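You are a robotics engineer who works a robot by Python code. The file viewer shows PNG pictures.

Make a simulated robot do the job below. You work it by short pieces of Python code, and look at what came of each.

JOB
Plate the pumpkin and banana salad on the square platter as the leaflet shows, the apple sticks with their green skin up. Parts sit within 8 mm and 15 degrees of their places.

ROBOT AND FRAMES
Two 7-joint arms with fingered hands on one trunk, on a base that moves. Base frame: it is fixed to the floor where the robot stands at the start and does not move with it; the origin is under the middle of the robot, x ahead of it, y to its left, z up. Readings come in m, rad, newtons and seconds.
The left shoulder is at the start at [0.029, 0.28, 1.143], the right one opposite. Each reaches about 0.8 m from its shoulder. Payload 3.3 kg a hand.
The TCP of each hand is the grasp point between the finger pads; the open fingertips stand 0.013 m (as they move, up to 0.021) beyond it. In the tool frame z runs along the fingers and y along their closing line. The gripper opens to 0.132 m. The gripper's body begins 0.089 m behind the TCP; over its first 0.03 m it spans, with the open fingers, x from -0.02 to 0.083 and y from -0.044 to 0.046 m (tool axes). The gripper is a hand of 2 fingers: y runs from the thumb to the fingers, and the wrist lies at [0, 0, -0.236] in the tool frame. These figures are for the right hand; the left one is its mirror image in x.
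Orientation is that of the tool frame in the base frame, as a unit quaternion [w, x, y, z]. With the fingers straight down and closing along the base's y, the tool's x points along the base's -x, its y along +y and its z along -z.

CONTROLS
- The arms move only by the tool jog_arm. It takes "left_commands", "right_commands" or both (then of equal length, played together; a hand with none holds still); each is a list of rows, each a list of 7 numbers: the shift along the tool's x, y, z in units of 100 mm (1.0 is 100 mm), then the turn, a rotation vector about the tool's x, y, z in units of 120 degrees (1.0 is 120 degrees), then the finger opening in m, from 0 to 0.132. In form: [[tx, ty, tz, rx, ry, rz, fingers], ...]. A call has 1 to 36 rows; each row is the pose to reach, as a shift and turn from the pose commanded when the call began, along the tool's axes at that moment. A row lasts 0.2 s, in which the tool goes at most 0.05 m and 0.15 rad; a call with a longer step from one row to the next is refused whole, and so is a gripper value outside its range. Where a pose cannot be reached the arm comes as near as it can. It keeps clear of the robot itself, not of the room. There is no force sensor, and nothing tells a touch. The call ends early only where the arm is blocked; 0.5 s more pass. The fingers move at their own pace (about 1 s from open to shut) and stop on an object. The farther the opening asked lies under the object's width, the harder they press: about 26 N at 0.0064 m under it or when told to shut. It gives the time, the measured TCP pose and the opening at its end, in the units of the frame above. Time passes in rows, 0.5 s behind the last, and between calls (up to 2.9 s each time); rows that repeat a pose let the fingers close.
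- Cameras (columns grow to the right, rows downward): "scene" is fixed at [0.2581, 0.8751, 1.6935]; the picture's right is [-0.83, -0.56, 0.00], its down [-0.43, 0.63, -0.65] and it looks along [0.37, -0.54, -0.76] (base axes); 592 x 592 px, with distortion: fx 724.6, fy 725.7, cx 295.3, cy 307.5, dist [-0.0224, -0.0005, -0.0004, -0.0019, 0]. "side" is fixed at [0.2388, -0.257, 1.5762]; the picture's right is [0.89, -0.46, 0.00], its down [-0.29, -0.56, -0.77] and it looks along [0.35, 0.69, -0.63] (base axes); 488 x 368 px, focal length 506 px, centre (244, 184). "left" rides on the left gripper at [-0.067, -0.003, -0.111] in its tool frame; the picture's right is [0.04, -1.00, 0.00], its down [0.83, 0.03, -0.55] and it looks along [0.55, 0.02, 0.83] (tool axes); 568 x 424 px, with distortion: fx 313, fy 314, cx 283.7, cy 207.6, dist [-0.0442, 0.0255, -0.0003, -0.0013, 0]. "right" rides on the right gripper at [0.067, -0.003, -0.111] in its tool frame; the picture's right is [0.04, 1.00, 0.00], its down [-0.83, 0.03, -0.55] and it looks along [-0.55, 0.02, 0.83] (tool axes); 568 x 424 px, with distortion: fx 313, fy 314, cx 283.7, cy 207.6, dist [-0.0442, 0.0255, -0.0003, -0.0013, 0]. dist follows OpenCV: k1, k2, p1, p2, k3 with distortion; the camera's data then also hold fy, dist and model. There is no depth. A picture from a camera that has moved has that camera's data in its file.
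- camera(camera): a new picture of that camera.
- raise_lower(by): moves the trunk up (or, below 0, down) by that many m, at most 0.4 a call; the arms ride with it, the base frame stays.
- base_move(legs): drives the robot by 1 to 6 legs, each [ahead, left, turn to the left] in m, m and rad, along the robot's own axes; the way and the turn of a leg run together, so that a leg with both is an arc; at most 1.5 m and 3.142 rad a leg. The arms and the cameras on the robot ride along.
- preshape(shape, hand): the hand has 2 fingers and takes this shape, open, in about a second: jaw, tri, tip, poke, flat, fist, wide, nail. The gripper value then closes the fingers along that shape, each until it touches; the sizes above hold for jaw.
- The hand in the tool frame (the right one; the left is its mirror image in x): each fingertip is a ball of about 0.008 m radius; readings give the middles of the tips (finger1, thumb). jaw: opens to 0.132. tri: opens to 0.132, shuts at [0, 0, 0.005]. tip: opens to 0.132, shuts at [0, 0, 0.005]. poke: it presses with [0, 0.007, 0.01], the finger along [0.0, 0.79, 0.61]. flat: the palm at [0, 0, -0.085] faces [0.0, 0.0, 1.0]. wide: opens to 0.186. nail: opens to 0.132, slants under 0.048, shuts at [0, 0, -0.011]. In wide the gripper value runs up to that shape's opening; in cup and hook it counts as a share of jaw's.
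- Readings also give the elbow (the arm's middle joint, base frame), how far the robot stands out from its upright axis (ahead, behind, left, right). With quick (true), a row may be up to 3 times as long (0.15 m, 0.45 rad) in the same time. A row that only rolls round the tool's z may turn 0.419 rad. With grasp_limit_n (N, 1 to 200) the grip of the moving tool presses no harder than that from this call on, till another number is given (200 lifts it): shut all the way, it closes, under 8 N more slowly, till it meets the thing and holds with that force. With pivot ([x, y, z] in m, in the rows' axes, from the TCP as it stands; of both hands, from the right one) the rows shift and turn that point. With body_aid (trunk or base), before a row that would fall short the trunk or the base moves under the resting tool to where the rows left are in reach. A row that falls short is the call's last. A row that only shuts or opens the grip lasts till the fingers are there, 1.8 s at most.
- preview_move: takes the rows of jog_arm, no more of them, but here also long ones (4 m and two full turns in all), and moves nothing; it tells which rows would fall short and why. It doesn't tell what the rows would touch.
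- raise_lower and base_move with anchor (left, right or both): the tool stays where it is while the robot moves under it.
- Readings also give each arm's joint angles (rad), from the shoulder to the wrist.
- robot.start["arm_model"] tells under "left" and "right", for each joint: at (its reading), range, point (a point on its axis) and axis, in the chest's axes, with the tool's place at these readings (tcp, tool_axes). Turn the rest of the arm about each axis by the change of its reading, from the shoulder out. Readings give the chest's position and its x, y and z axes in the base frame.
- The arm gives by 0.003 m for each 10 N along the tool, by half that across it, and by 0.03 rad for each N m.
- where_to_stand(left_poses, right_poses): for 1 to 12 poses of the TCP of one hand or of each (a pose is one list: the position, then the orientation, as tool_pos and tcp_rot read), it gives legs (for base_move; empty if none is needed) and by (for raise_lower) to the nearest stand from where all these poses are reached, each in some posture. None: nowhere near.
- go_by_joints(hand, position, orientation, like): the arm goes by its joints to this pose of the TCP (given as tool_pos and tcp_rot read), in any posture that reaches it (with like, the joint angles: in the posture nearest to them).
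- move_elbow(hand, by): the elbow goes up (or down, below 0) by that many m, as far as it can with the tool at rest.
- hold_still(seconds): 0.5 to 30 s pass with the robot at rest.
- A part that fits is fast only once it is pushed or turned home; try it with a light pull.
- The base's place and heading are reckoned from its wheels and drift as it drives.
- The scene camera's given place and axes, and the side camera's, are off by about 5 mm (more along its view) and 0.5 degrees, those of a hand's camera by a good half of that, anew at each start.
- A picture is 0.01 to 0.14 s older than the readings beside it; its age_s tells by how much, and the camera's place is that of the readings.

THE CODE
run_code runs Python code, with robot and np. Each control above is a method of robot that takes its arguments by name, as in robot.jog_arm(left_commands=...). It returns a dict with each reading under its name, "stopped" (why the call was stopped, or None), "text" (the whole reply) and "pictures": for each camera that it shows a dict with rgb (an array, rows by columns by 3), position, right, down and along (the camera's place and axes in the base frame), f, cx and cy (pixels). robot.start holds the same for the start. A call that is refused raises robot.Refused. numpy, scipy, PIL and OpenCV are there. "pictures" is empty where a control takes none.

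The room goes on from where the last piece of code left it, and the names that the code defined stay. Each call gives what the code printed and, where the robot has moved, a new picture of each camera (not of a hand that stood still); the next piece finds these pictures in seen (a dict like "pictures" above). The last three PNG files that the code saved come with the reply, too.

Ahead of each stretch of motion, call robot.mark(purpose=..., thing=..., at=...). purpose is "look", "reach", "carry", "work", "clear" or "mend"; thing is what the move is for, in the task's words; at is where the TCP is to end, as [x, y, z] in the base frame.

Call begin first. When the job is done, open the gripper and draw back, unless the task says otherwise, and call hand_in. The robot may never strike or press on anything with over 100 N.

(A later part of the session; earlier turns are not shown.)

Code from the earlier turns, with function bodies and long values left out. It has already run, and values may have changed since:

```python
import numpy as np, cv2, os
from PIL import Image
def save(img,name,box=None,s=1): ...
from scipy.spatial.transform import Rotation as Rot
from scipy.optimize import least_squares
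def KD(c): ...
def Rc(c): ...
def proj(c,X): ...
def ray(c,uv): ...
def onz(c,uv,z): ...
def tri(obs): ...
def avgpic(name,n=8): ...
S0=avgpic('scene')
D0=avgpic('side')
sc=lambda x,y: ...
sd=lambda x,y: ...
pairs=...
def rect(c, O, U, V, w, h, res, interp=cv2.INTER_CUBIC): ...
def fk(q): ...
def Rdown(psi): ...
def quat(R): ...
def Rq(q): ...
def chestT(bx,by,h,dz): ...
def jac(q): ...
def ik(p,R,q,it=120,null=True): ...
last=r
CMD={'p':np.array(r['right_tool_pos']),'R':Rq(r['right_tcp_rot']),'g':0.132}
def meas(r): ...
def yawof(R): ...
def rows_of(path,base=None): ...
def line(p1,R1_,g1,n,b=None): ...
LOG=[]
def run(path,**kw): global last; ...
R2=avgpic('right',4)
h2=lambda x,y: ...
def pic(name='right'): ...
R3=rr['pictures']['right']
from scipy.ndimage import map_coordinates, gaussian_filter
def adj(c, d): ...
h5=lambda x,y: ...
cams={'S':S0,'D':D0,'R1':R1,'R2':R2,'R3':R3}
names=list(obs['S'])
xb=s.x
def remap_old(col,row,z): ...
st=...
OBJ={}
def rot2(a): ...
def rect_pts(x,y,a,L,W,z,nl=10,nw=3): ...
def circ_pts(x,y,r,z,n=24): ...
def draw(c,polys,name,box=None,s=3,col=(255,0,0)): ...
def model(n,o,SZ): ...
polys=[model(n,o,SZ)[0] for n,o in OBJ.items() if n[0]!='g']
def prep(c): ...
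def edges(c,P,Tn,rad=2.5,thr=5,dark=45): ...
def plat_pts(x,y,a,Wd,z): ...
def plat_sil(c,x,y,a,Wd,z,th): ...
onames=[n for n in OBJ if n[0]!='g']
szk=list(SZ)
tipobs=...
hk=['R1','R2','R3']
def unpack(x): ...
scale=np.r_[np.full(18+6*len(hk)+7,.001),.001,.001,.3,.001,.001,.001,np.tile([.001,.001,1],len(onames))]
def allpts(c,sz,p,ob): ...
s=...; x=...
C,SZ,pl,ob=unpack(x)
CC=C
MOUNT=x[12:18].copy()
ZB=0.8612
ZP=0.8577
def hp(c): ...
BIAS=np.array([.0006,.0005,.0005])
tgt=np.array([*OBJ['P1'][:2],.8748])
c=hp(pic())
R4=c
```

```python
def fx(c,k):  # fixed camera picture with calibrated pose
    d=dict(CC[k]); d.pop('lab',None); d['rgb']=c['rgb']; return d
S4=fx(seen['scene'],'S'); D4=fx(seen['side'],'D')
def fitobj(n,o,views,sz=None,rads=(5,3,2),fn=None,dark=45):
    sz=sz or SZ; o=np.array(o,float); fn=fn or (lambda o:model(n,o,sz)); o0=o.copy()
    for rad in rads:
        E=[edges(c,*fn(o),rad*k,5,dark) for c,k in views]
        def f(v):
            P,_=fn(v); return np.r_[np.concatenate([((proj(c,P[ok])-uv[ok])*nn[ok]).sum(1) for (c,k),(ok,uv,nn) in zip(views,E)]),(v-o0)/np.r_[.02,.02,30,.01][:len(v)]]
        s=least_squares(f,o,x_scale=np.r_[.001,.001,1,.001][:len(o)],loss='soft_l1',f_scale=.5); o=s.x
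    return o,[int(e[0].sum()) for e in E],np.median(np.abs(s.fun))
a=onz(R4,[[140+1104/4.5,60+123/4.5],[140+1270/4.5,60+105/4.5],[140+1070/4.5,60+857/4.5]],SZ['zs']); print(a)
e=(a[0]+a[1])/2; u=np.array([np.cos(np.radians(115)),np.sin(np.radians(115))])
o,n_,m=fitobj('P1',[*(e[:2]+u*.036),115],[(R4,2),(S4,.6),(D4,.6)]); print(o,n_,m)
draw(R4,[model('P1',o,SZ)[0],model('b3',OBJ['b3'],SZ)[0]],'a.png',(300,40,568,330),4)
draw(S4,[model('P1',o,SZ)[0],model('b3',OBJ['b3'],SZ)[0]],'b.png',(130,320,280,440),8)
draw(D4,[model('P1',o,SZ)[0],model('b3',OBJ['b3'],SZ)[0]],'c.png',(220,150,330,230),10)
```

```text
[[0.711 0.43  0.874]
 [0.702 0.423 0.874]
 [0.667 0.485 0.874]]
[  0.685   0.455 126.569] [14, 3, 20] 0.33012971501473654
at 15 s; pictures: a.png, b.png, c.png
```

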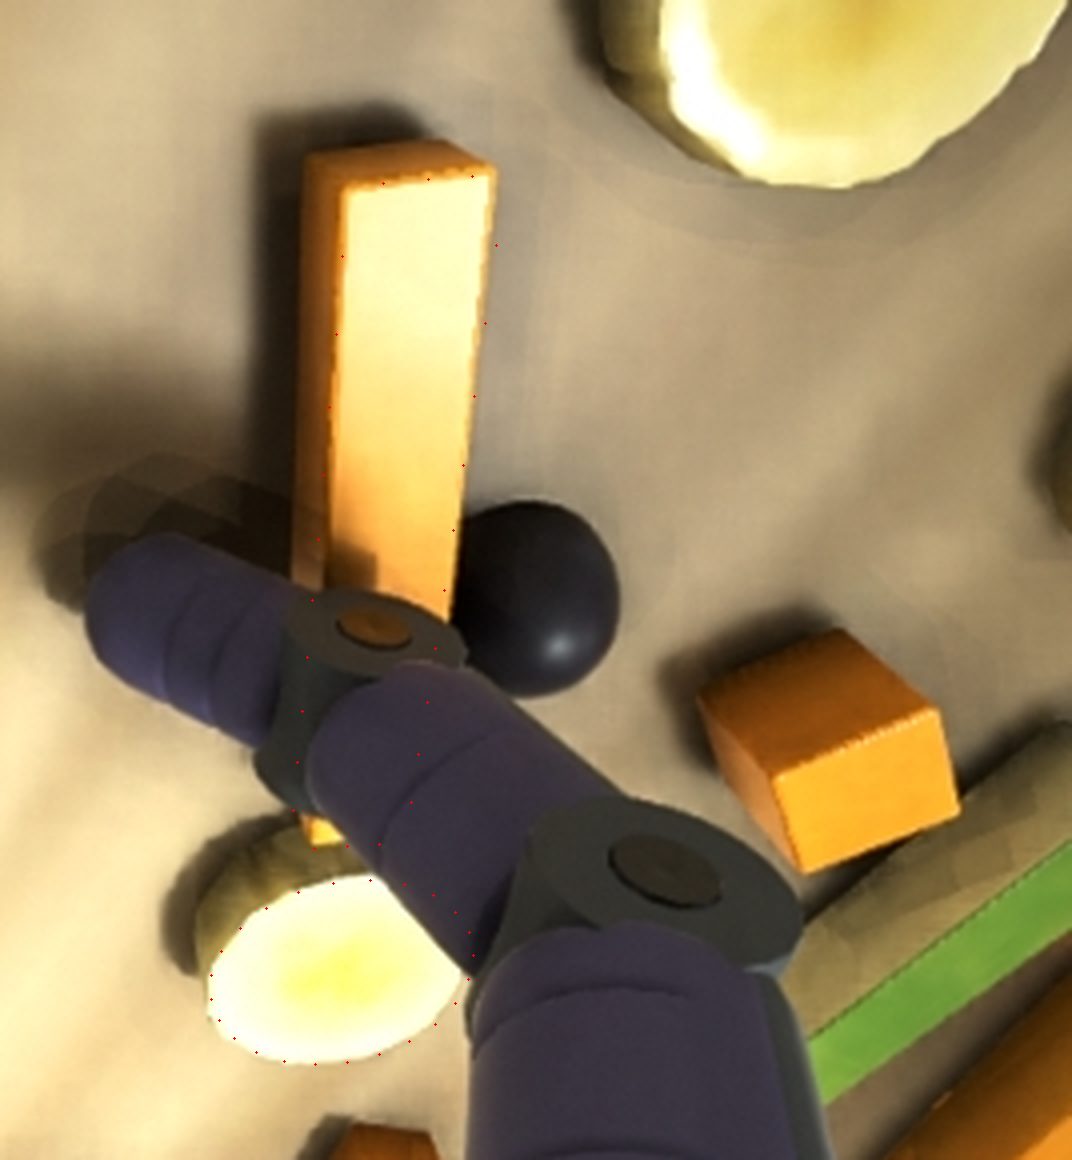

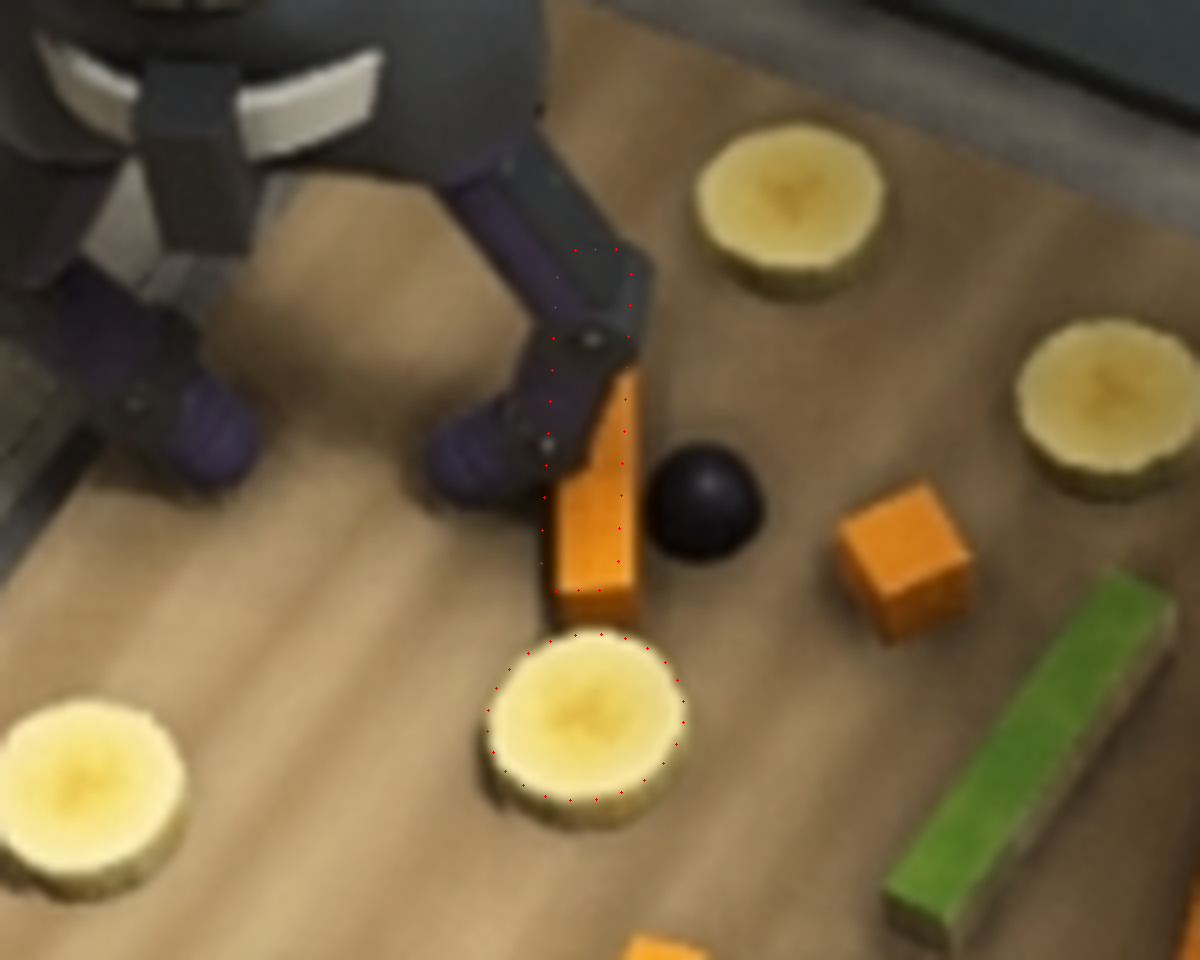

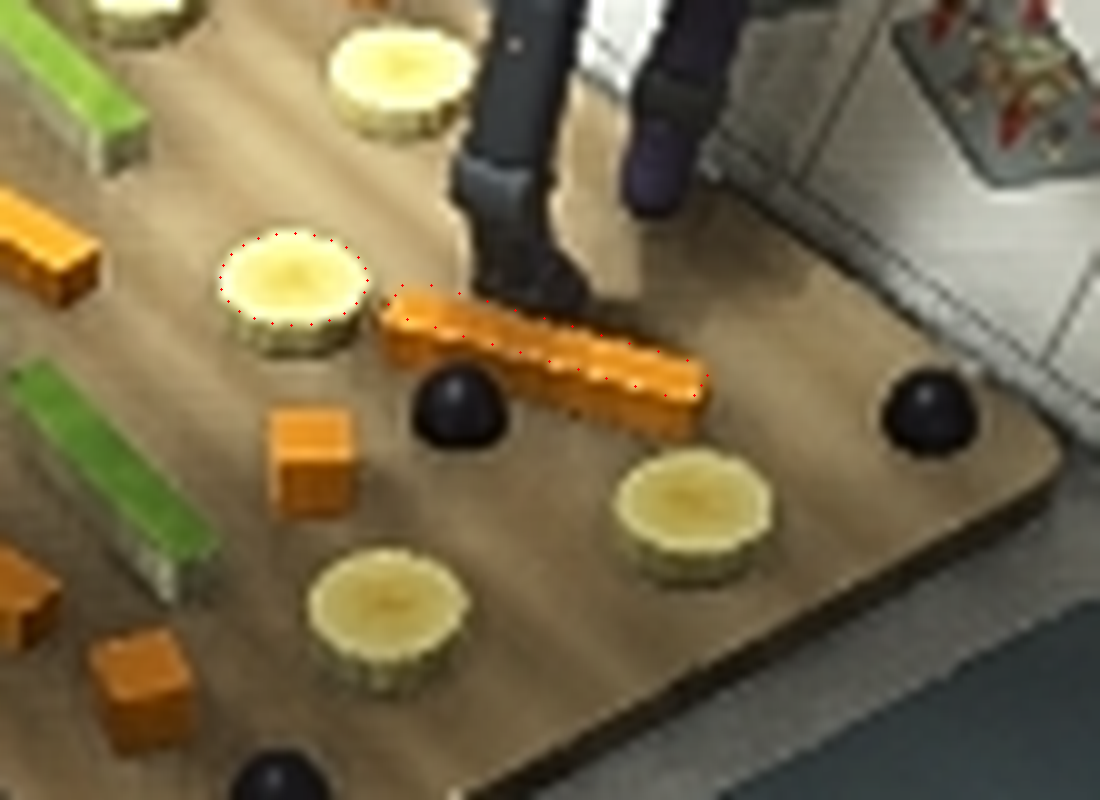

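```python
def curve(p1,R1_,up0=0.,up1=0.,g=None,vmax=.04,v0=.006,v1=.006,acc=.010,wmax=.135,b=None,rot=(0.,1.)):
    """Bezier from the commanded pose: leaves straight up, arrives straight down. Speeds in m per row."""
    b=b or CMD; g=b['g'] if g is None else g; p0=b['p']; p1=np.array(p1,float); Z=np.array([0,0,1.])
    t=np.linspace(0,1,801)[:,None]
    if up0 or up1:
        Cp=[p0,p0+Z*up0*.7,p0+Z*up0,p1+Z*up1,p1+Z*up1*.7,p1]
        from math import comb
        B=sum(comb(5,i)*(1-t)**(5-i)*t**i*Cp[i] for i in range(6))
    else: B=p0+(p1-p0)*t
    rv=Rot.from_matrix(b['R'].T@R1_).as_rotvec(); ang=np.linalg.norm(rv)
    s=np.r_[0,np.cumsum(np.linalg.norm(np.diff(B,axis=0),axis=1))]+t[:,0]*1e-6
    hxy=np.linalg.norm(p1[:2]-p0[:2])
    fr=np.linalg.norm(B[:,:2]-p0[:2],axis=1)/hxy if hxy>.02 else s/s[-1]
    if (up0 or up1) and hxy>.02: fr=.5*fr+.5*np.clip((s/s[-1]-.06)/.88,0,1)
    fr=np.clip((fr-rot[0])/(rot[1]-rot[0]),0,1)
    v=np.minimum(vmax,np.minimum(np.sqrt(v0**2+2*acc*s),np.sqrt(v1**2+2*acc*(s[-1]-s))))
    dt=np.maximum(np.diff(s)/((v[1:]+v[:-1])/2),np.abs(np.diff(fr))*ang/wmax); Tm=np.r_[0,np.cumsum(dt)]
    n=max(1,int(np.ceil(Tm[-1]))); out=[]
    for k in range(1,n+1):
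        tt=Tm[-1]*k/n; p=np.array([np.interp(tt,Tm,B[:,j]) for j in range(3)])
        out.append((p,b['R']@Rot.from_rotvec(rv*np.interp(tt,Tm,fr)).as_matrix(),g))
    return out
def endof(path): return dict(p=path[-1][0],R=path[-1][1],g=path[-1][2])
OBJ['P1']=np.array([.6842,.4540,128.5])
def uvec(a): return np.array([np.cos(np.radians(a)),np.sin(np.radians(a))])
gp=OBJ['P1'][:2]-uvec(128.5)*.008
BIAS=np.array([0,.0005,.0007]); CMD['g']=0.03
path=curve(np.r_[gp,.903]-BIAS,Rdown(128.8),up0=.045,up1=.012,vmax=.015,acc=.005)
for p,R,g in path: print(p,round(yawof(R),1),g)
robot.mark(purpose="mend",thing="pumpkin stick",at=[*gp,.903])
r=run(path)
c=hp(pic()); R5=c
o,n_,m=fitobj('P1',OBJ['P1'],[(c,2)]); print(o*[1e3,1e3,1],n_,m)
draw(c,[model('P1',o,SZ)[0]],'a.png',(140,20,430,260),4.5)
```

```text
[0.717 0.481 0.882] 119.8 0.03
[0.716 0.48  0.893] 120.6 0.03
[0.713 0.476 0.905] 122.1 0.03
[0.706 0.467 0.912] 124.2 0.03
[0.697 0.457 0.912] 126.5 0.03
[0.691 0.449 0.909] 128.4 0.03
[0.689 0.447 0.902] 128.8 0.03
t 16.8 stopped None pos [0.6896, 0.4457, 0.9032] err mm [ 0.4 -1.5  0.9] rot err deg [ 0.15  0.05 -0.39] gap 0.0303 tips [[-0.0001, 0.0231, 0.005], [0.0, -0.0239, 0.0057]]
   q [1.506, 0.972, -2.098, 1.754, -0.998, -0.138, -0.883] elbow [0.6491, 0.2813, 1.3193] chest [0.1958, 0.5844, 1.3469]
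[683.236 454.971 129.027] [24] 0.1426320849668329
at 17 s; pictures: scene, right, side, a.png
```

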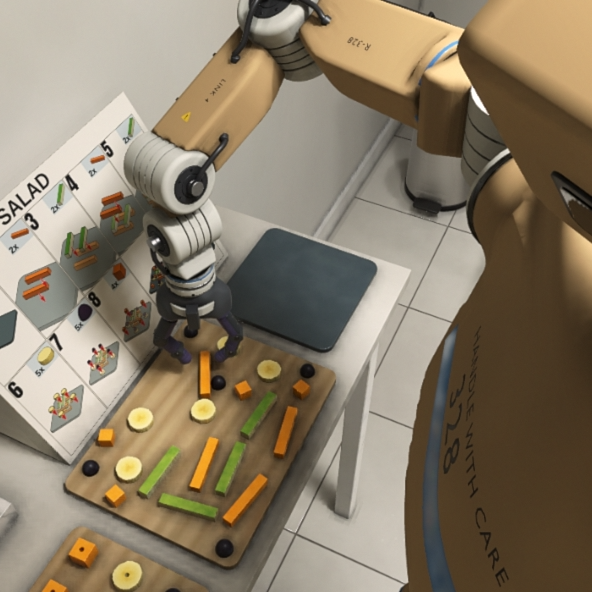

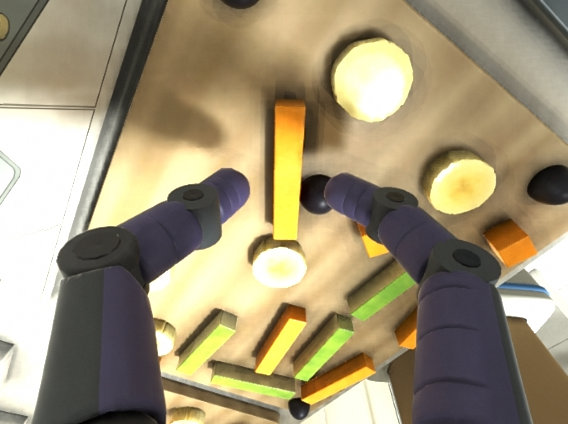

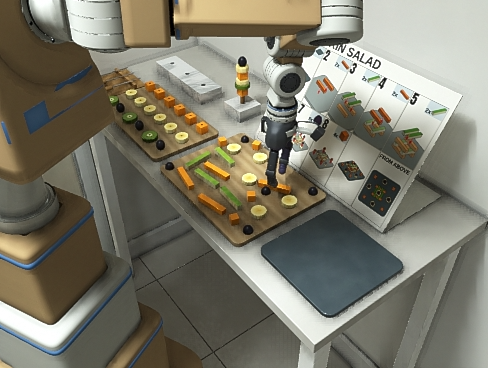

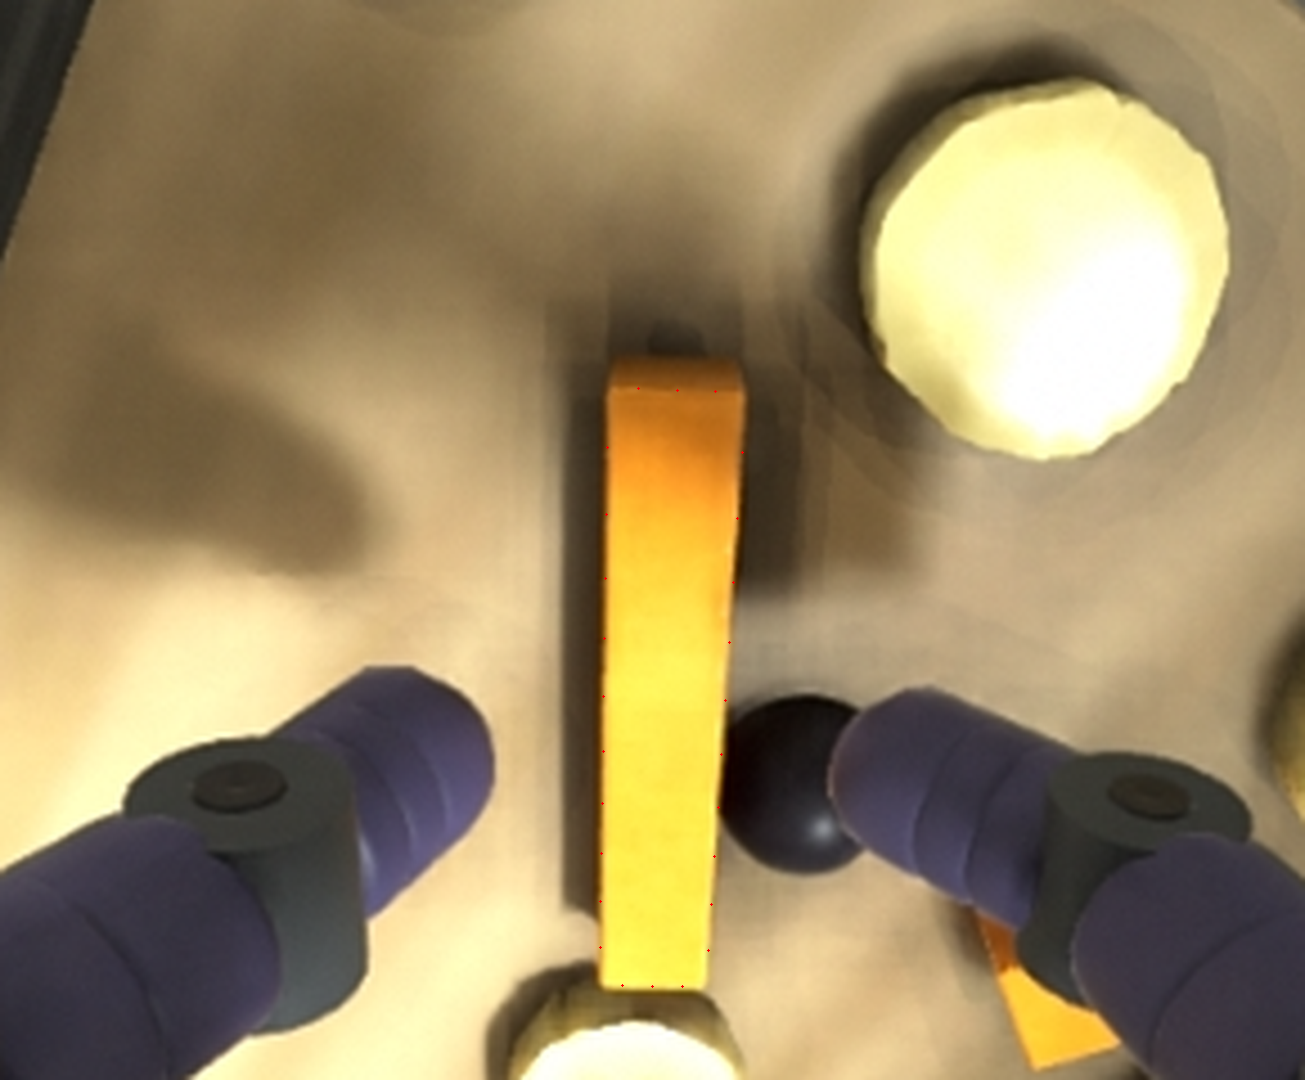

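```python
OBJ['P1']=o.copy()
gm=onz(R5,[140+808/4.5,20+785/4.5],.869)[0]; print(gm,(gm[:2]-o[:2])@uvec(o[2]),(gm[:2]-o[:2])@uvec(o[2]+90))
gp=o[:2]-uvec(o[2])*.008
def err(): return meas(last)[0]-CMD['p']
e=err(); tgt=np.r_[gp,.8752]
robot.mark(purpose="reach",thing="pumpkin stick",at=tgt.tolist())
r=run(curve(tgt-e*[.5,.5,1],Rdown(o[2]+.3),vmax=.009,v0=.005,v1=.003,acc=.004))
c=hp(pic()); R6=c
o2,n_,m=fitobj('P1',o,[(c,2)]); print(o2*[1e3,1e3,1],n_,m)
draw(c,[model('P1',o,SZ)[0]],'a.png',(140,60,430,300),4.5)
```

```text
[0.663 0.452 0.869] 0.010205987292590023 0.017349783735973474
t 18.0 stopped None pos [0.6861, 0.4494, 0.8761] err mm [-2.  -0.1  1.8] rot err deg [ 0.1   0.21 -0.41] gap 0.0312 tips [[-0.0001, 0.0231, 0.005], [0.0, -0.0239, 0.0057]]
   q [1.431, 0.929, -2.105, 1.681, -0.93, -0.15, -0.918] elbow [0.6459, 0.2911, 1.3072] chest [0.1942, 0.5838, 1.3457]
[682.07  452.79  129.252] [21] 0.11987542884565433
at 18 s; pictures: scene, right, side, a.png
```

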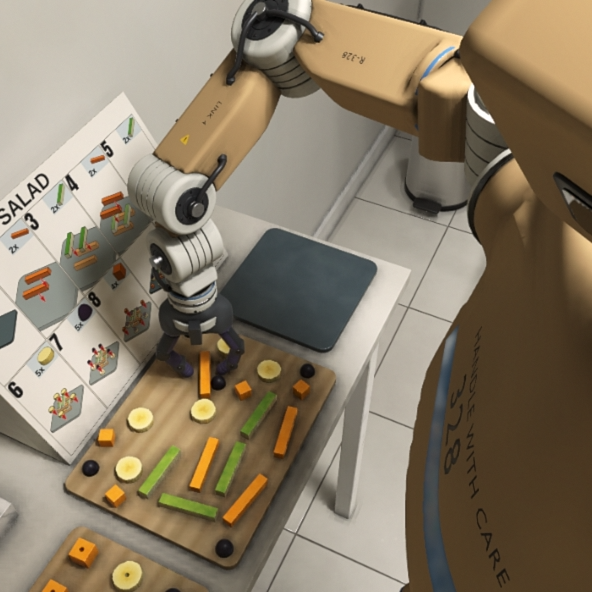

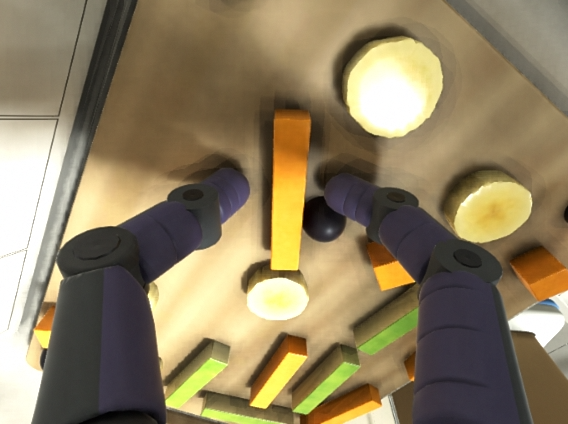

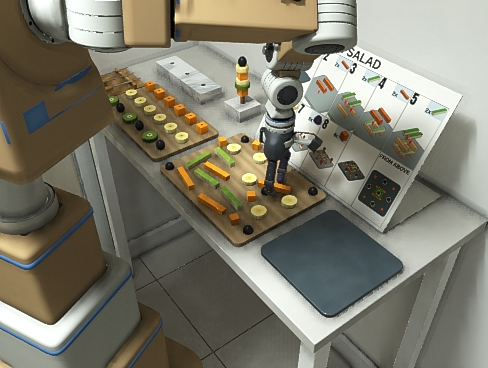

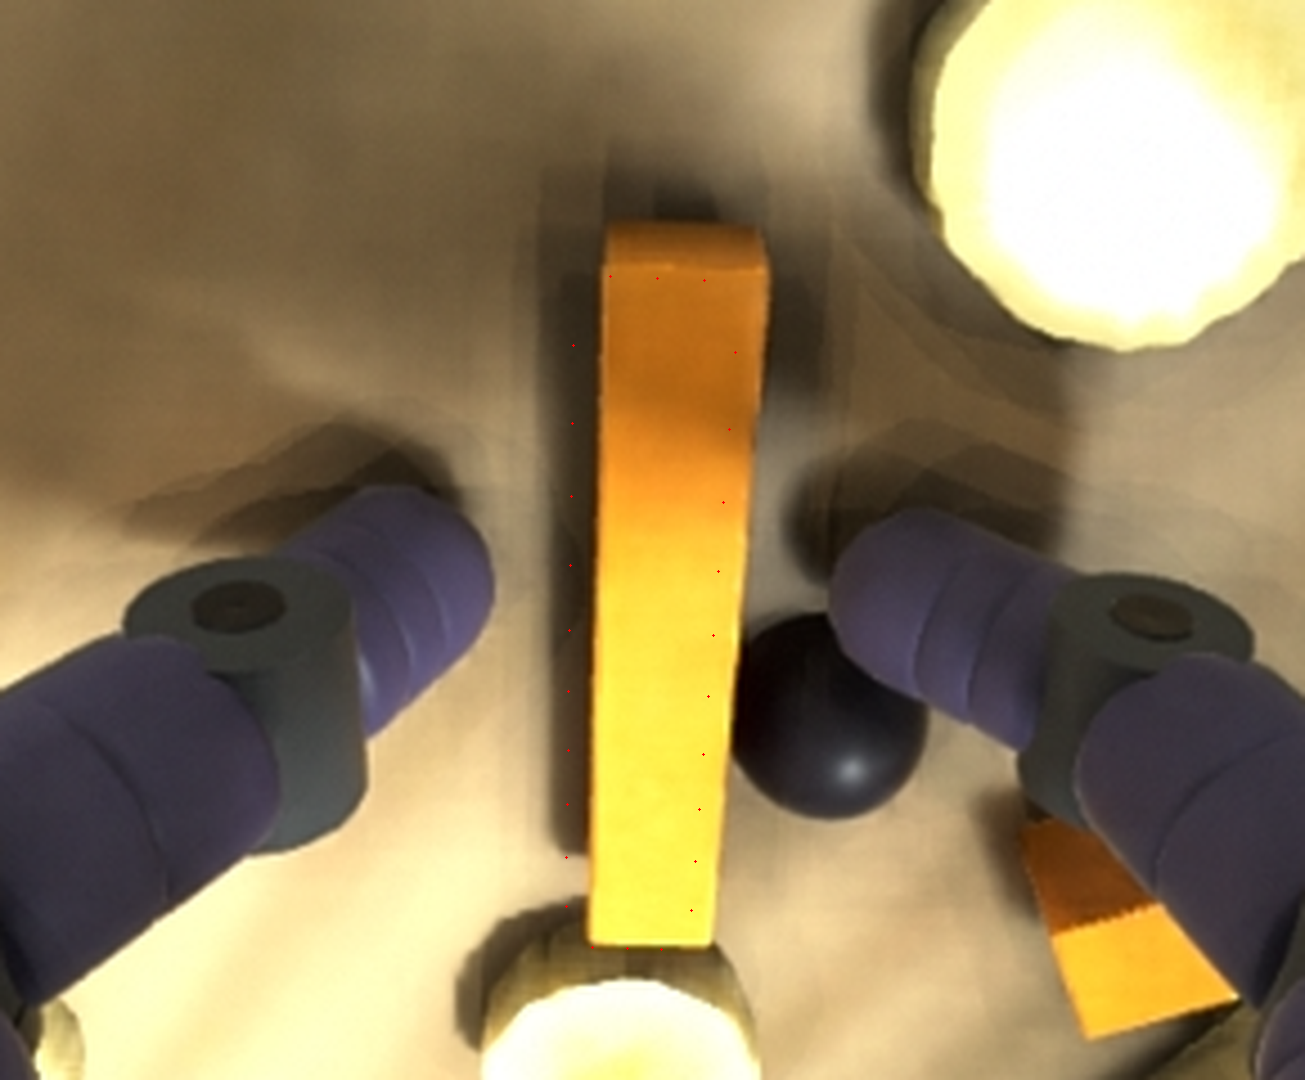

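```python
rel=[]
raw=lambda c:adj(c,-MOUNT)
for c,i in [(R2,0),(R3,1),(raw(R4),2),(raw(R5),3),(raw(R6),4)]:
    rr,cm=LOG[i]; p,R=meas(rr)
    print('vs meas',(R.T@(c['position']-p)*1e3).round(1),'vs cmd',(cm['R'].T@(c['position']-cm['p'])*1e3).round(1),np.degrees(Rot.from_matrix(Rc(c)@cm['R']).as_rotvec()).round(2))
    rel.append((R.T@(c['position']-p),Rc(c)@R))
CAMP=np.array([.067,-.003,-.1105]); CAMR=Rot.from_matrix(np.array([r_[1] for r_ in rel])).mean().as_matrix()
def campose(c,p,R):
    d=dict(c); d['position']=p+R@CAMP; d['right'],d['down'],d['along']=CAMR@R.T; return adj(d,MOUNT)
for c,i in [(R5,3),(R6,4)]:
    rr,cm=LOG[i]
    print('cmd',fitobj('P1',o,[(campose(c,cm['p'],cm['R']),2)])[0]*[1e3,1e3,1],'meas',fitobj('P1',o,[(campose(c,*meas(rr)),2)])[0]*[1e3,1e3,1])
    print('   b1',[fitobj('b1',OBJ['b1'],[(cc,2)])[0][:2]*1e3 for cc in (c,campose(c,cm['p'],cm['R']),campose(c,*meas(rr)))],OBJ['b1'][:2]*1e3)
r=run([(CMD['p'],CMD['R'],0.0)],grasp_limit_n=5)
c=hp(pic()); save(c['rgb'],'a.png',(140,60,430,300),4.5)
```

```text
vs meas [  67.8   -2.9 -110.3] vs cmd [  66.9   -2.5 -110.5] [ 26.7   25.63 -85.18]
vs meas [  66.    -3.1 -109.2] vs cmd [  66.    -3.7 -109.9] [ 26.87  25.68 -85.11]
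vs meas [  66.8   -4.3 -110.2] vs cmd [  65.7   -3.6 -111.1] [ 26.74  25.8  -85.22]
vs meas [  64.    -4.5 -109.7] vs cmd [  65.8   -3.3 -110.4] [ 26.75  25.92 -85.33]
vs meas [  67.1   -2.6 -110.6] vs cmd [  66.4   -0.7 -112.1] [ 26.83  25.82 -85.3 ]
cmd [683.538 453.156 129.465] meas [683.784 451.93  129.083]
   b1 [array([685.769, 397.541]), array([686.511, 395.768]), array([686.275, 394.249])] [686.124 395.791]
cmd [684.698 452.75  129.652] meas [682.227 453.262 129.24 ]
   b1 [array([684.623, 395.246]), array([687.816, 396.169]), array([684.783, 395.718])] [686.124 395.791]
t 18.7 stopped None pos [0.6869, 0.45, 0.8769] err mm [-1.2  0.5  2.6] rot err deg [ 0.26  0.01 -0.41] gap 0.0168 tips [[0.0001, 0.0165, 0.0049], [0.0001, -0.0159, 0.0051]]
   q [1.429, 0.93, -2.103, 1.682, -0.929, -0.152, -0.918] elbow [0.6459, 0.2911, 1.3072] chest [0.1943, 0.5841, 1.3456]
at 19 s; pictures: scene, right, side, a.png
```

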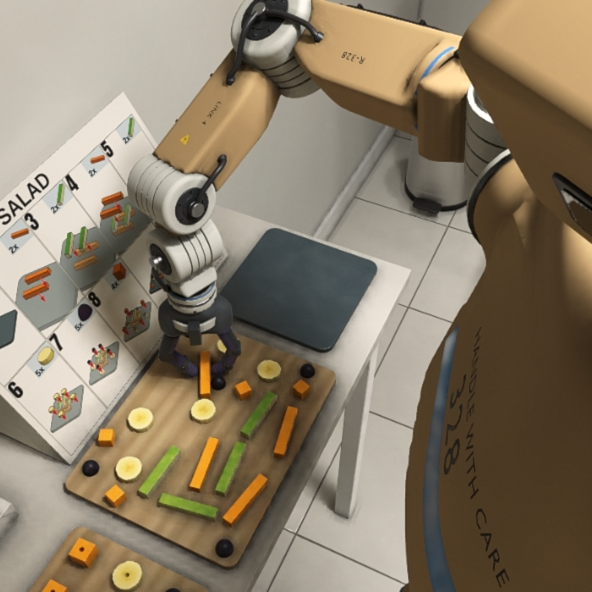

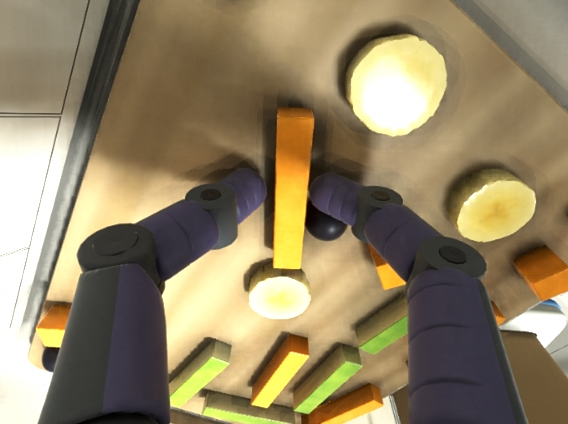

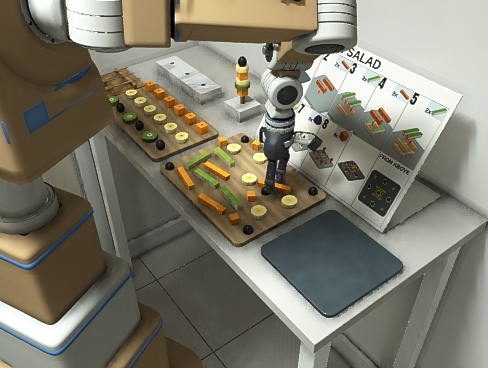

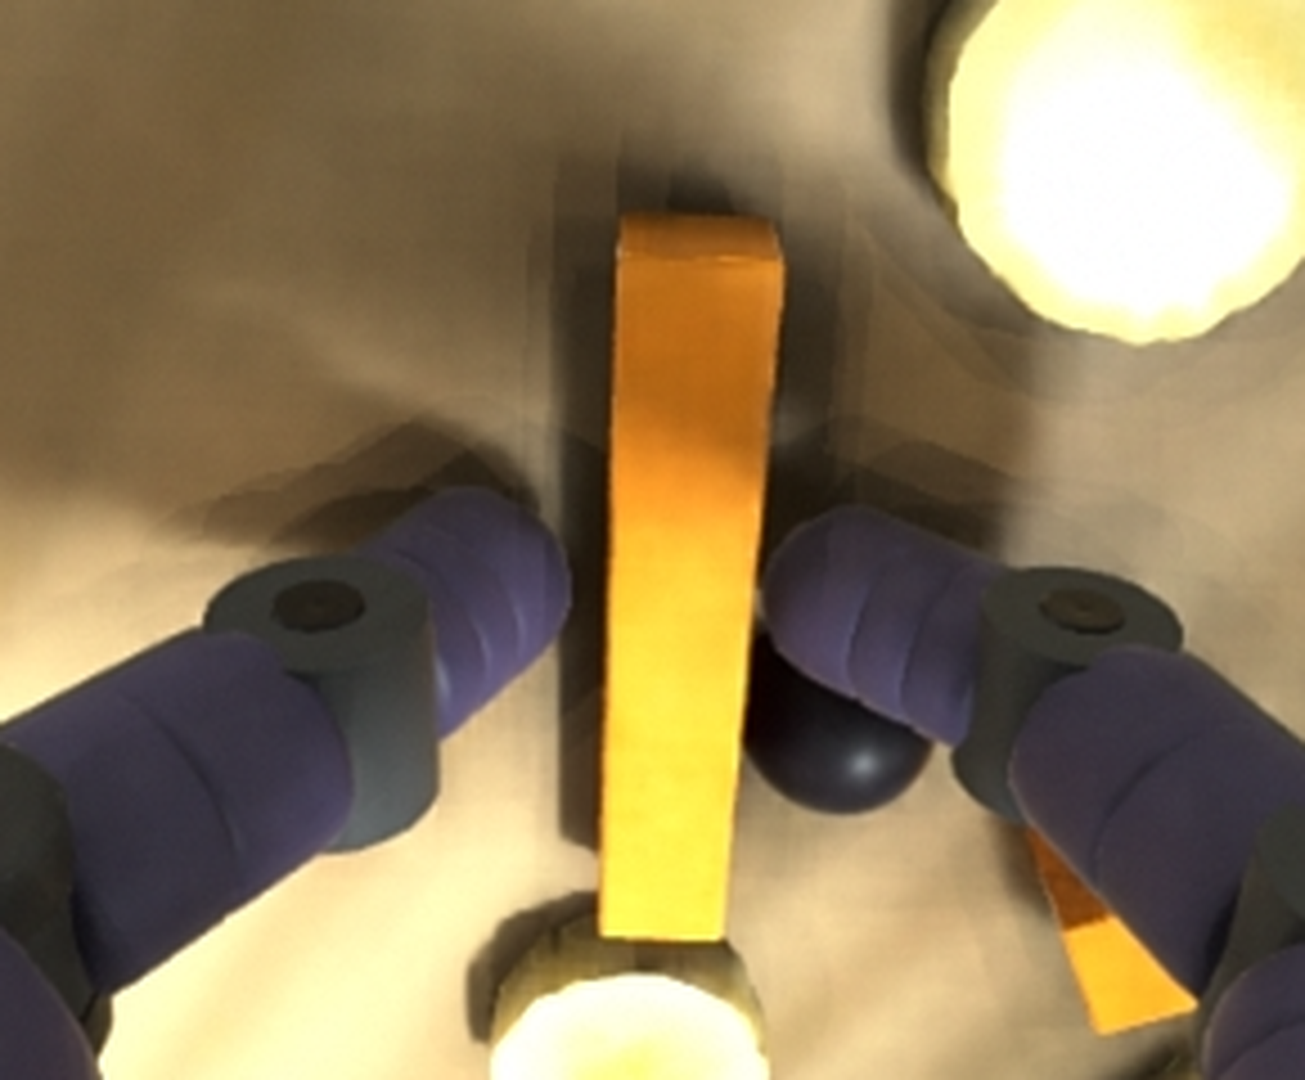

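```python
r=run([(CMD['p']-[0,0,.001],CMD['R'],0.0)]*3)
c=hp(pic()); save(c['rgb'],'a.png',(140,60,430,300),4.5)
```

```text
t 19.6 stopped None pos [0.6875, 0.4504, 0.8749] err mm [-0.6  0.9  1.6] rot err deg [ 0.36 -0.04 -0.41] gap 0.0124 tips [[0.0002, 0.0124, 0.004], [0.0004, -0.0135, 0.0046]]
   q [1.428, 0.929, -2.103, 1.681, -0.925, -0.155, -0.918] elbow [0.6459, 0.2911, 1.3072] chest [0.1944, 0.5843, 1.3456]
at 20 s; pictures: scene, right, side, a.png
```

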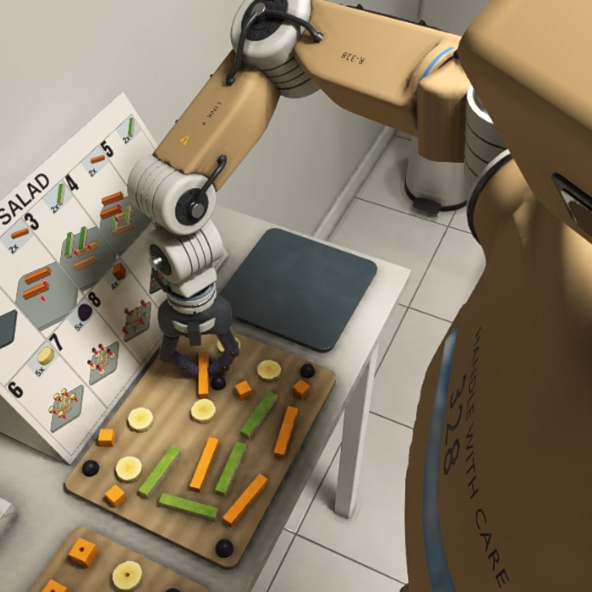

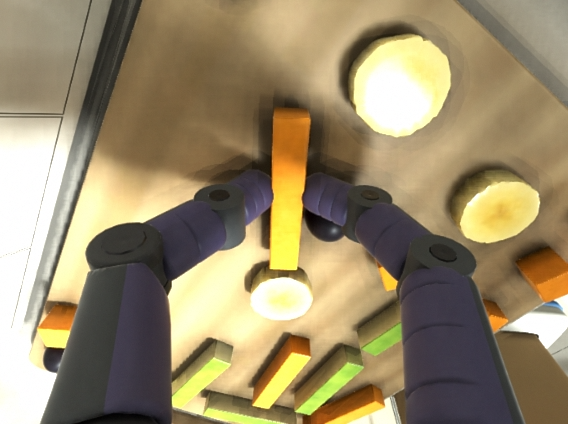

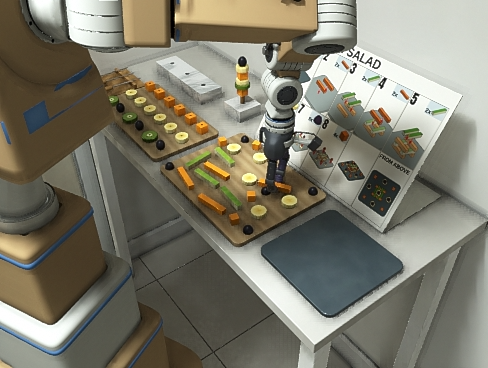

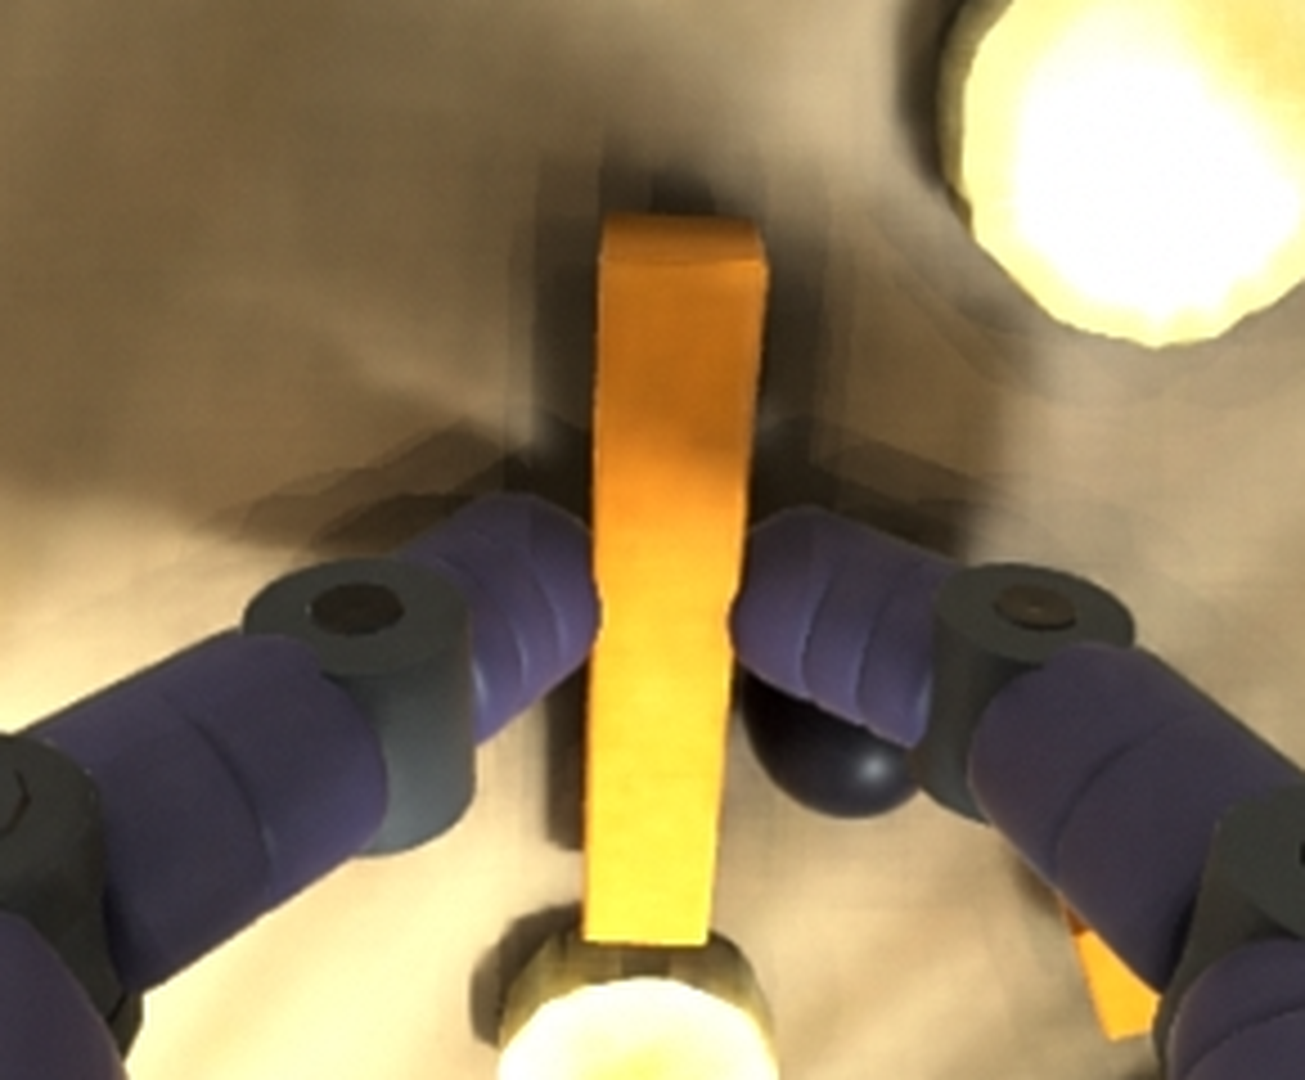

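```python
PC=pl[:2].copy(); PA=float(pl[2])
def PL(a,b): return PC+rot2(PA)@np.array([a,b])*1e-3   # a: away from robot, b: to the left (mm)
def stick6(v,L=.072,W=.013):
    P,Tn=rect_pts(0,0,0,L,W,0,14,4); Rm=Rot.from_euler('ZY',[v[2],v[4]],degrees=True).as_matrix()
    return P@Rm.T+[v[0],v[1],v[3]],Tn@Rm.T
def fitv(fn,v,views,sc,pri,rads=(5,3,2),dark=45,thr=5):
    v=np.array(v,float); v0=v.copy()
    for rad in rads:
        E=[edges(c,*fn(v),rad*k,thr,dark) for c,k in views]
        def f(w):
            P,_=fn(w); return np.r_[np.concatenate([((proj(c,P[ok])-uv[ok])*nn[ok]).sum(1) for (c,k),(ok,uv,nn) in zip(views,E)]),(w-v0)/pri]
        s=least_squares(f,v,x_scale=sc,loss='soft_l1',f_scale=.5); v=s.x
    return v,[int(e[0].sum()) for e in E],round(float(np.median(np.abs(s.fun))),2)
def inhand_stick(c,v0,name=None):
    ct=campose(c,np.zeros(3),Rdown(0))
    v,n_,m=fitv(stick6,v0,[(ct,2)],[.001,.001,1,.001,1],np.array([.02,.02,20,.005,8]))
    print('in hand x,y,yaw,ztop,pitch',(v*[1e3,1e3,1,1e3,1]).round(1),n_,m)
    if name: draw(ct,[stick6(v)[0]],name,(140,60,430,330),4)
    return v
v_g=inhand_stick(c,[.006,0,0,-.001,0]); 
tp=PL(24.5,0); psi=PA+90
hov=np.r_[tp-rot2(psi)@v_g[:2],ZP+.013-v_g[3]+.018]
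path=curve(hov,Rdown(psi),up0=.06,up1=.03,v0=.004,acc=.007)
print(len(path),[p.round(3).tolist() for p,_,_ in path])
robot.mark(purpose="carry",thing="pumpkin stick",at=(hov-[0,0,.018]).tolist())
r=run(path)
c=pic(); R7=hp(c); v=inhand_stick(c,v_g,'a.png')
```

```text
in hand x,y,yaw,ztop,pitch [ 5.1  0.2  0.3 -1.7 -0.1] [17] 0.14
11 [[0.688, 0.449, 0.881], [0.688, 0.447, 0.894], [0.689, 0.432, 0.908], [0.691, 0.406, 0.916], [0.694, 0.373, 0.919], [0.696, 0.334, 0.92], [0.699, 0.298, 0.917], [0.701, 0.269, 0.914], [0.702, 0.247, 0.908], [0.703, 0.234, 0.899], [0.703, 0.233, 0.89]]
t 22.2 stopped None pos [0.7025, 0.2324, 0.8895] err mm [-0.9 -0.4 -0.9] rot err deg [0.15 0.17 0.32] gap 0.0115 tips [[0.0003, 0.0132, 0.0055], [0.0004, -0.0135, 0.0046]]
   q [1.422, 1.494, -2.11, 1.592, -0.881, -0.024, -1.016] elbow [0.567, 0.1513, 1.3277] chest [0.1951, 0.5833, 1.3467]
in hand x,y,yaw,ztop,pitch [3.9 0.1 0.3 0.4 1.9] [15] 0.14
at 22 s; pictures: scene, right, side, a.png
```

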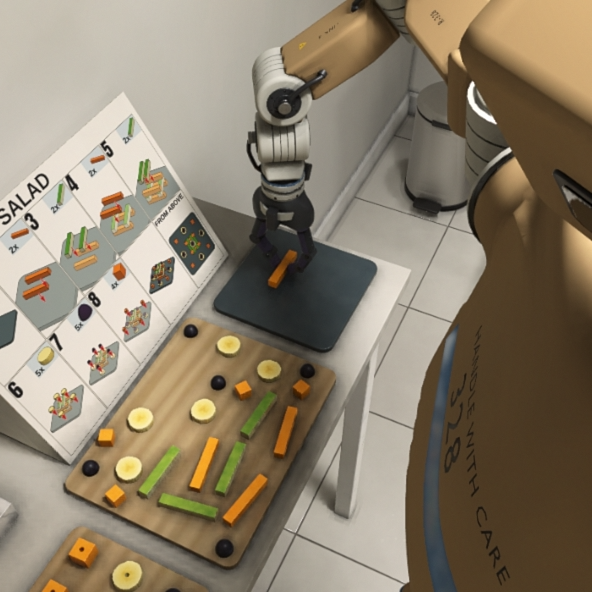

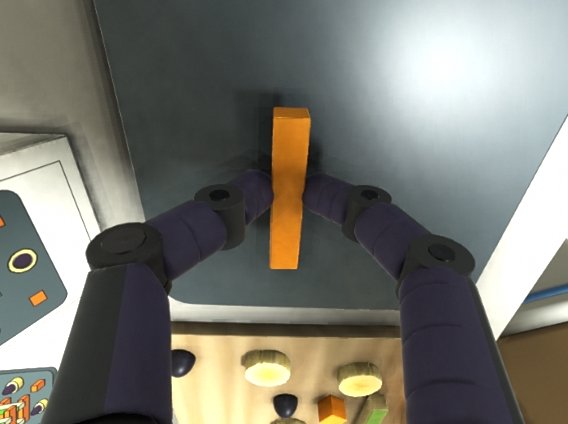

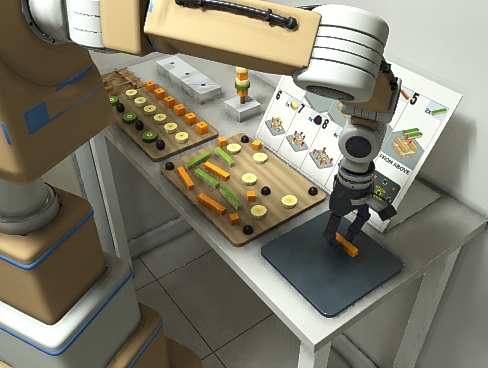

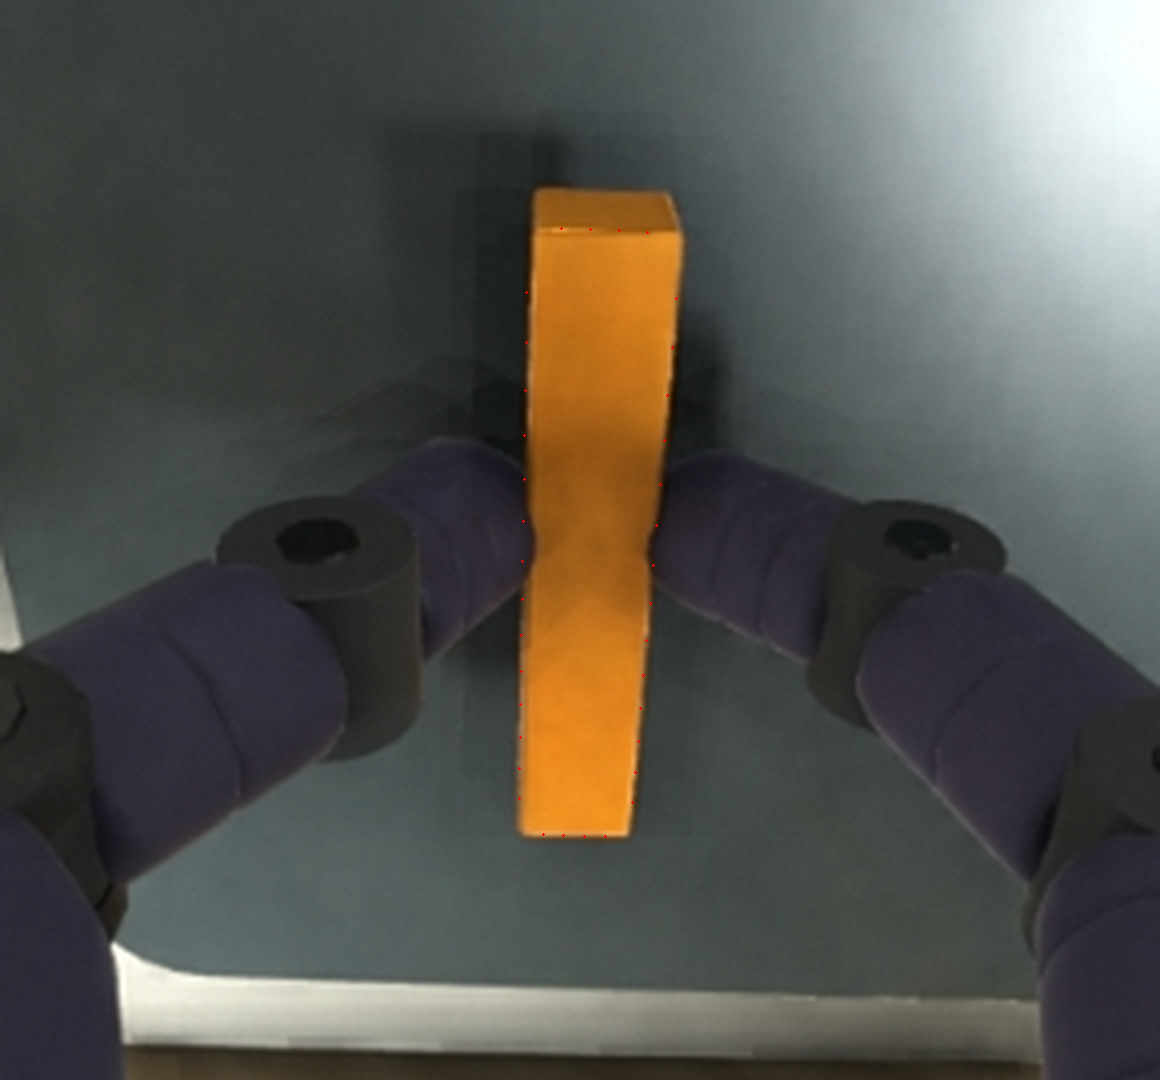

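```python
def platfit(c,v0):
    def fn(v): return plat_pts(v[0],v[1],v[2],.1997,v[3])
    return fitv(fn,v0,[(c,1.5)],[.001,.001,1,.001],np.array([.01,.01,5,.01]),dark=0,thr=25)
for cc in (R7,campose(R7,*meas(last)),campose(R7,CMD['p'],CMD['R'])):
    v,n_,m=platfit(cc,[*PC,PA,ZP]); print(v*[1e3,1e3,1,1e3],n_,m)
draw(R7,[plat_pts(*PC,PA,.1997,ZP)[0]],'a.png',None,2.5)
# leaflet plane in the calibrated frame
lf={k:tri([(CC['S'],pairs[k][0]),(CC['D'],pairs[k][1])]) for k in('leafBL','leafBR','leafTR')}; print(lf)
BL,BR,TR=[lf[k][0] for k in('leafBL','leafBR','leafTR')]
U=(BR-BL); W=np.linalg.norm(U); U/=W; V=BR-TR; V-=U*(V@U); H=np.linalg.norm(V); V/=H; TL=BL-V*H
O=TL+U*.325+V*.185
save(np.hstack([rect(c,O,U,V,.09,.095,.0002) for c in (CC['S'],CC['D'],R7)]),'b.png')
```

```text
[676.712 234.657   7.919 858.702] [22] 0.15
[677.061 233.546   8.072 858.216] [21] 0.11
[678.168 233.925   7.704 858.852] [21] 0.14
{'leafBL': (array([0.745, 0.654, 0.854]), [array([0.1, 0.1]), array([ 0.1, -0.1])]), 'leafBR': (array([0.809, 0.241, 0.853]), [array([-0.3, -0.4]), array([-0.3,  0.3])]), 'leafTR': (array([0.956, 0.263, 1.114]), [array([0.1, 0.2]), array([ 0.1, -0.1])])}
at 22 s; pictures: a.png, b.png
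```

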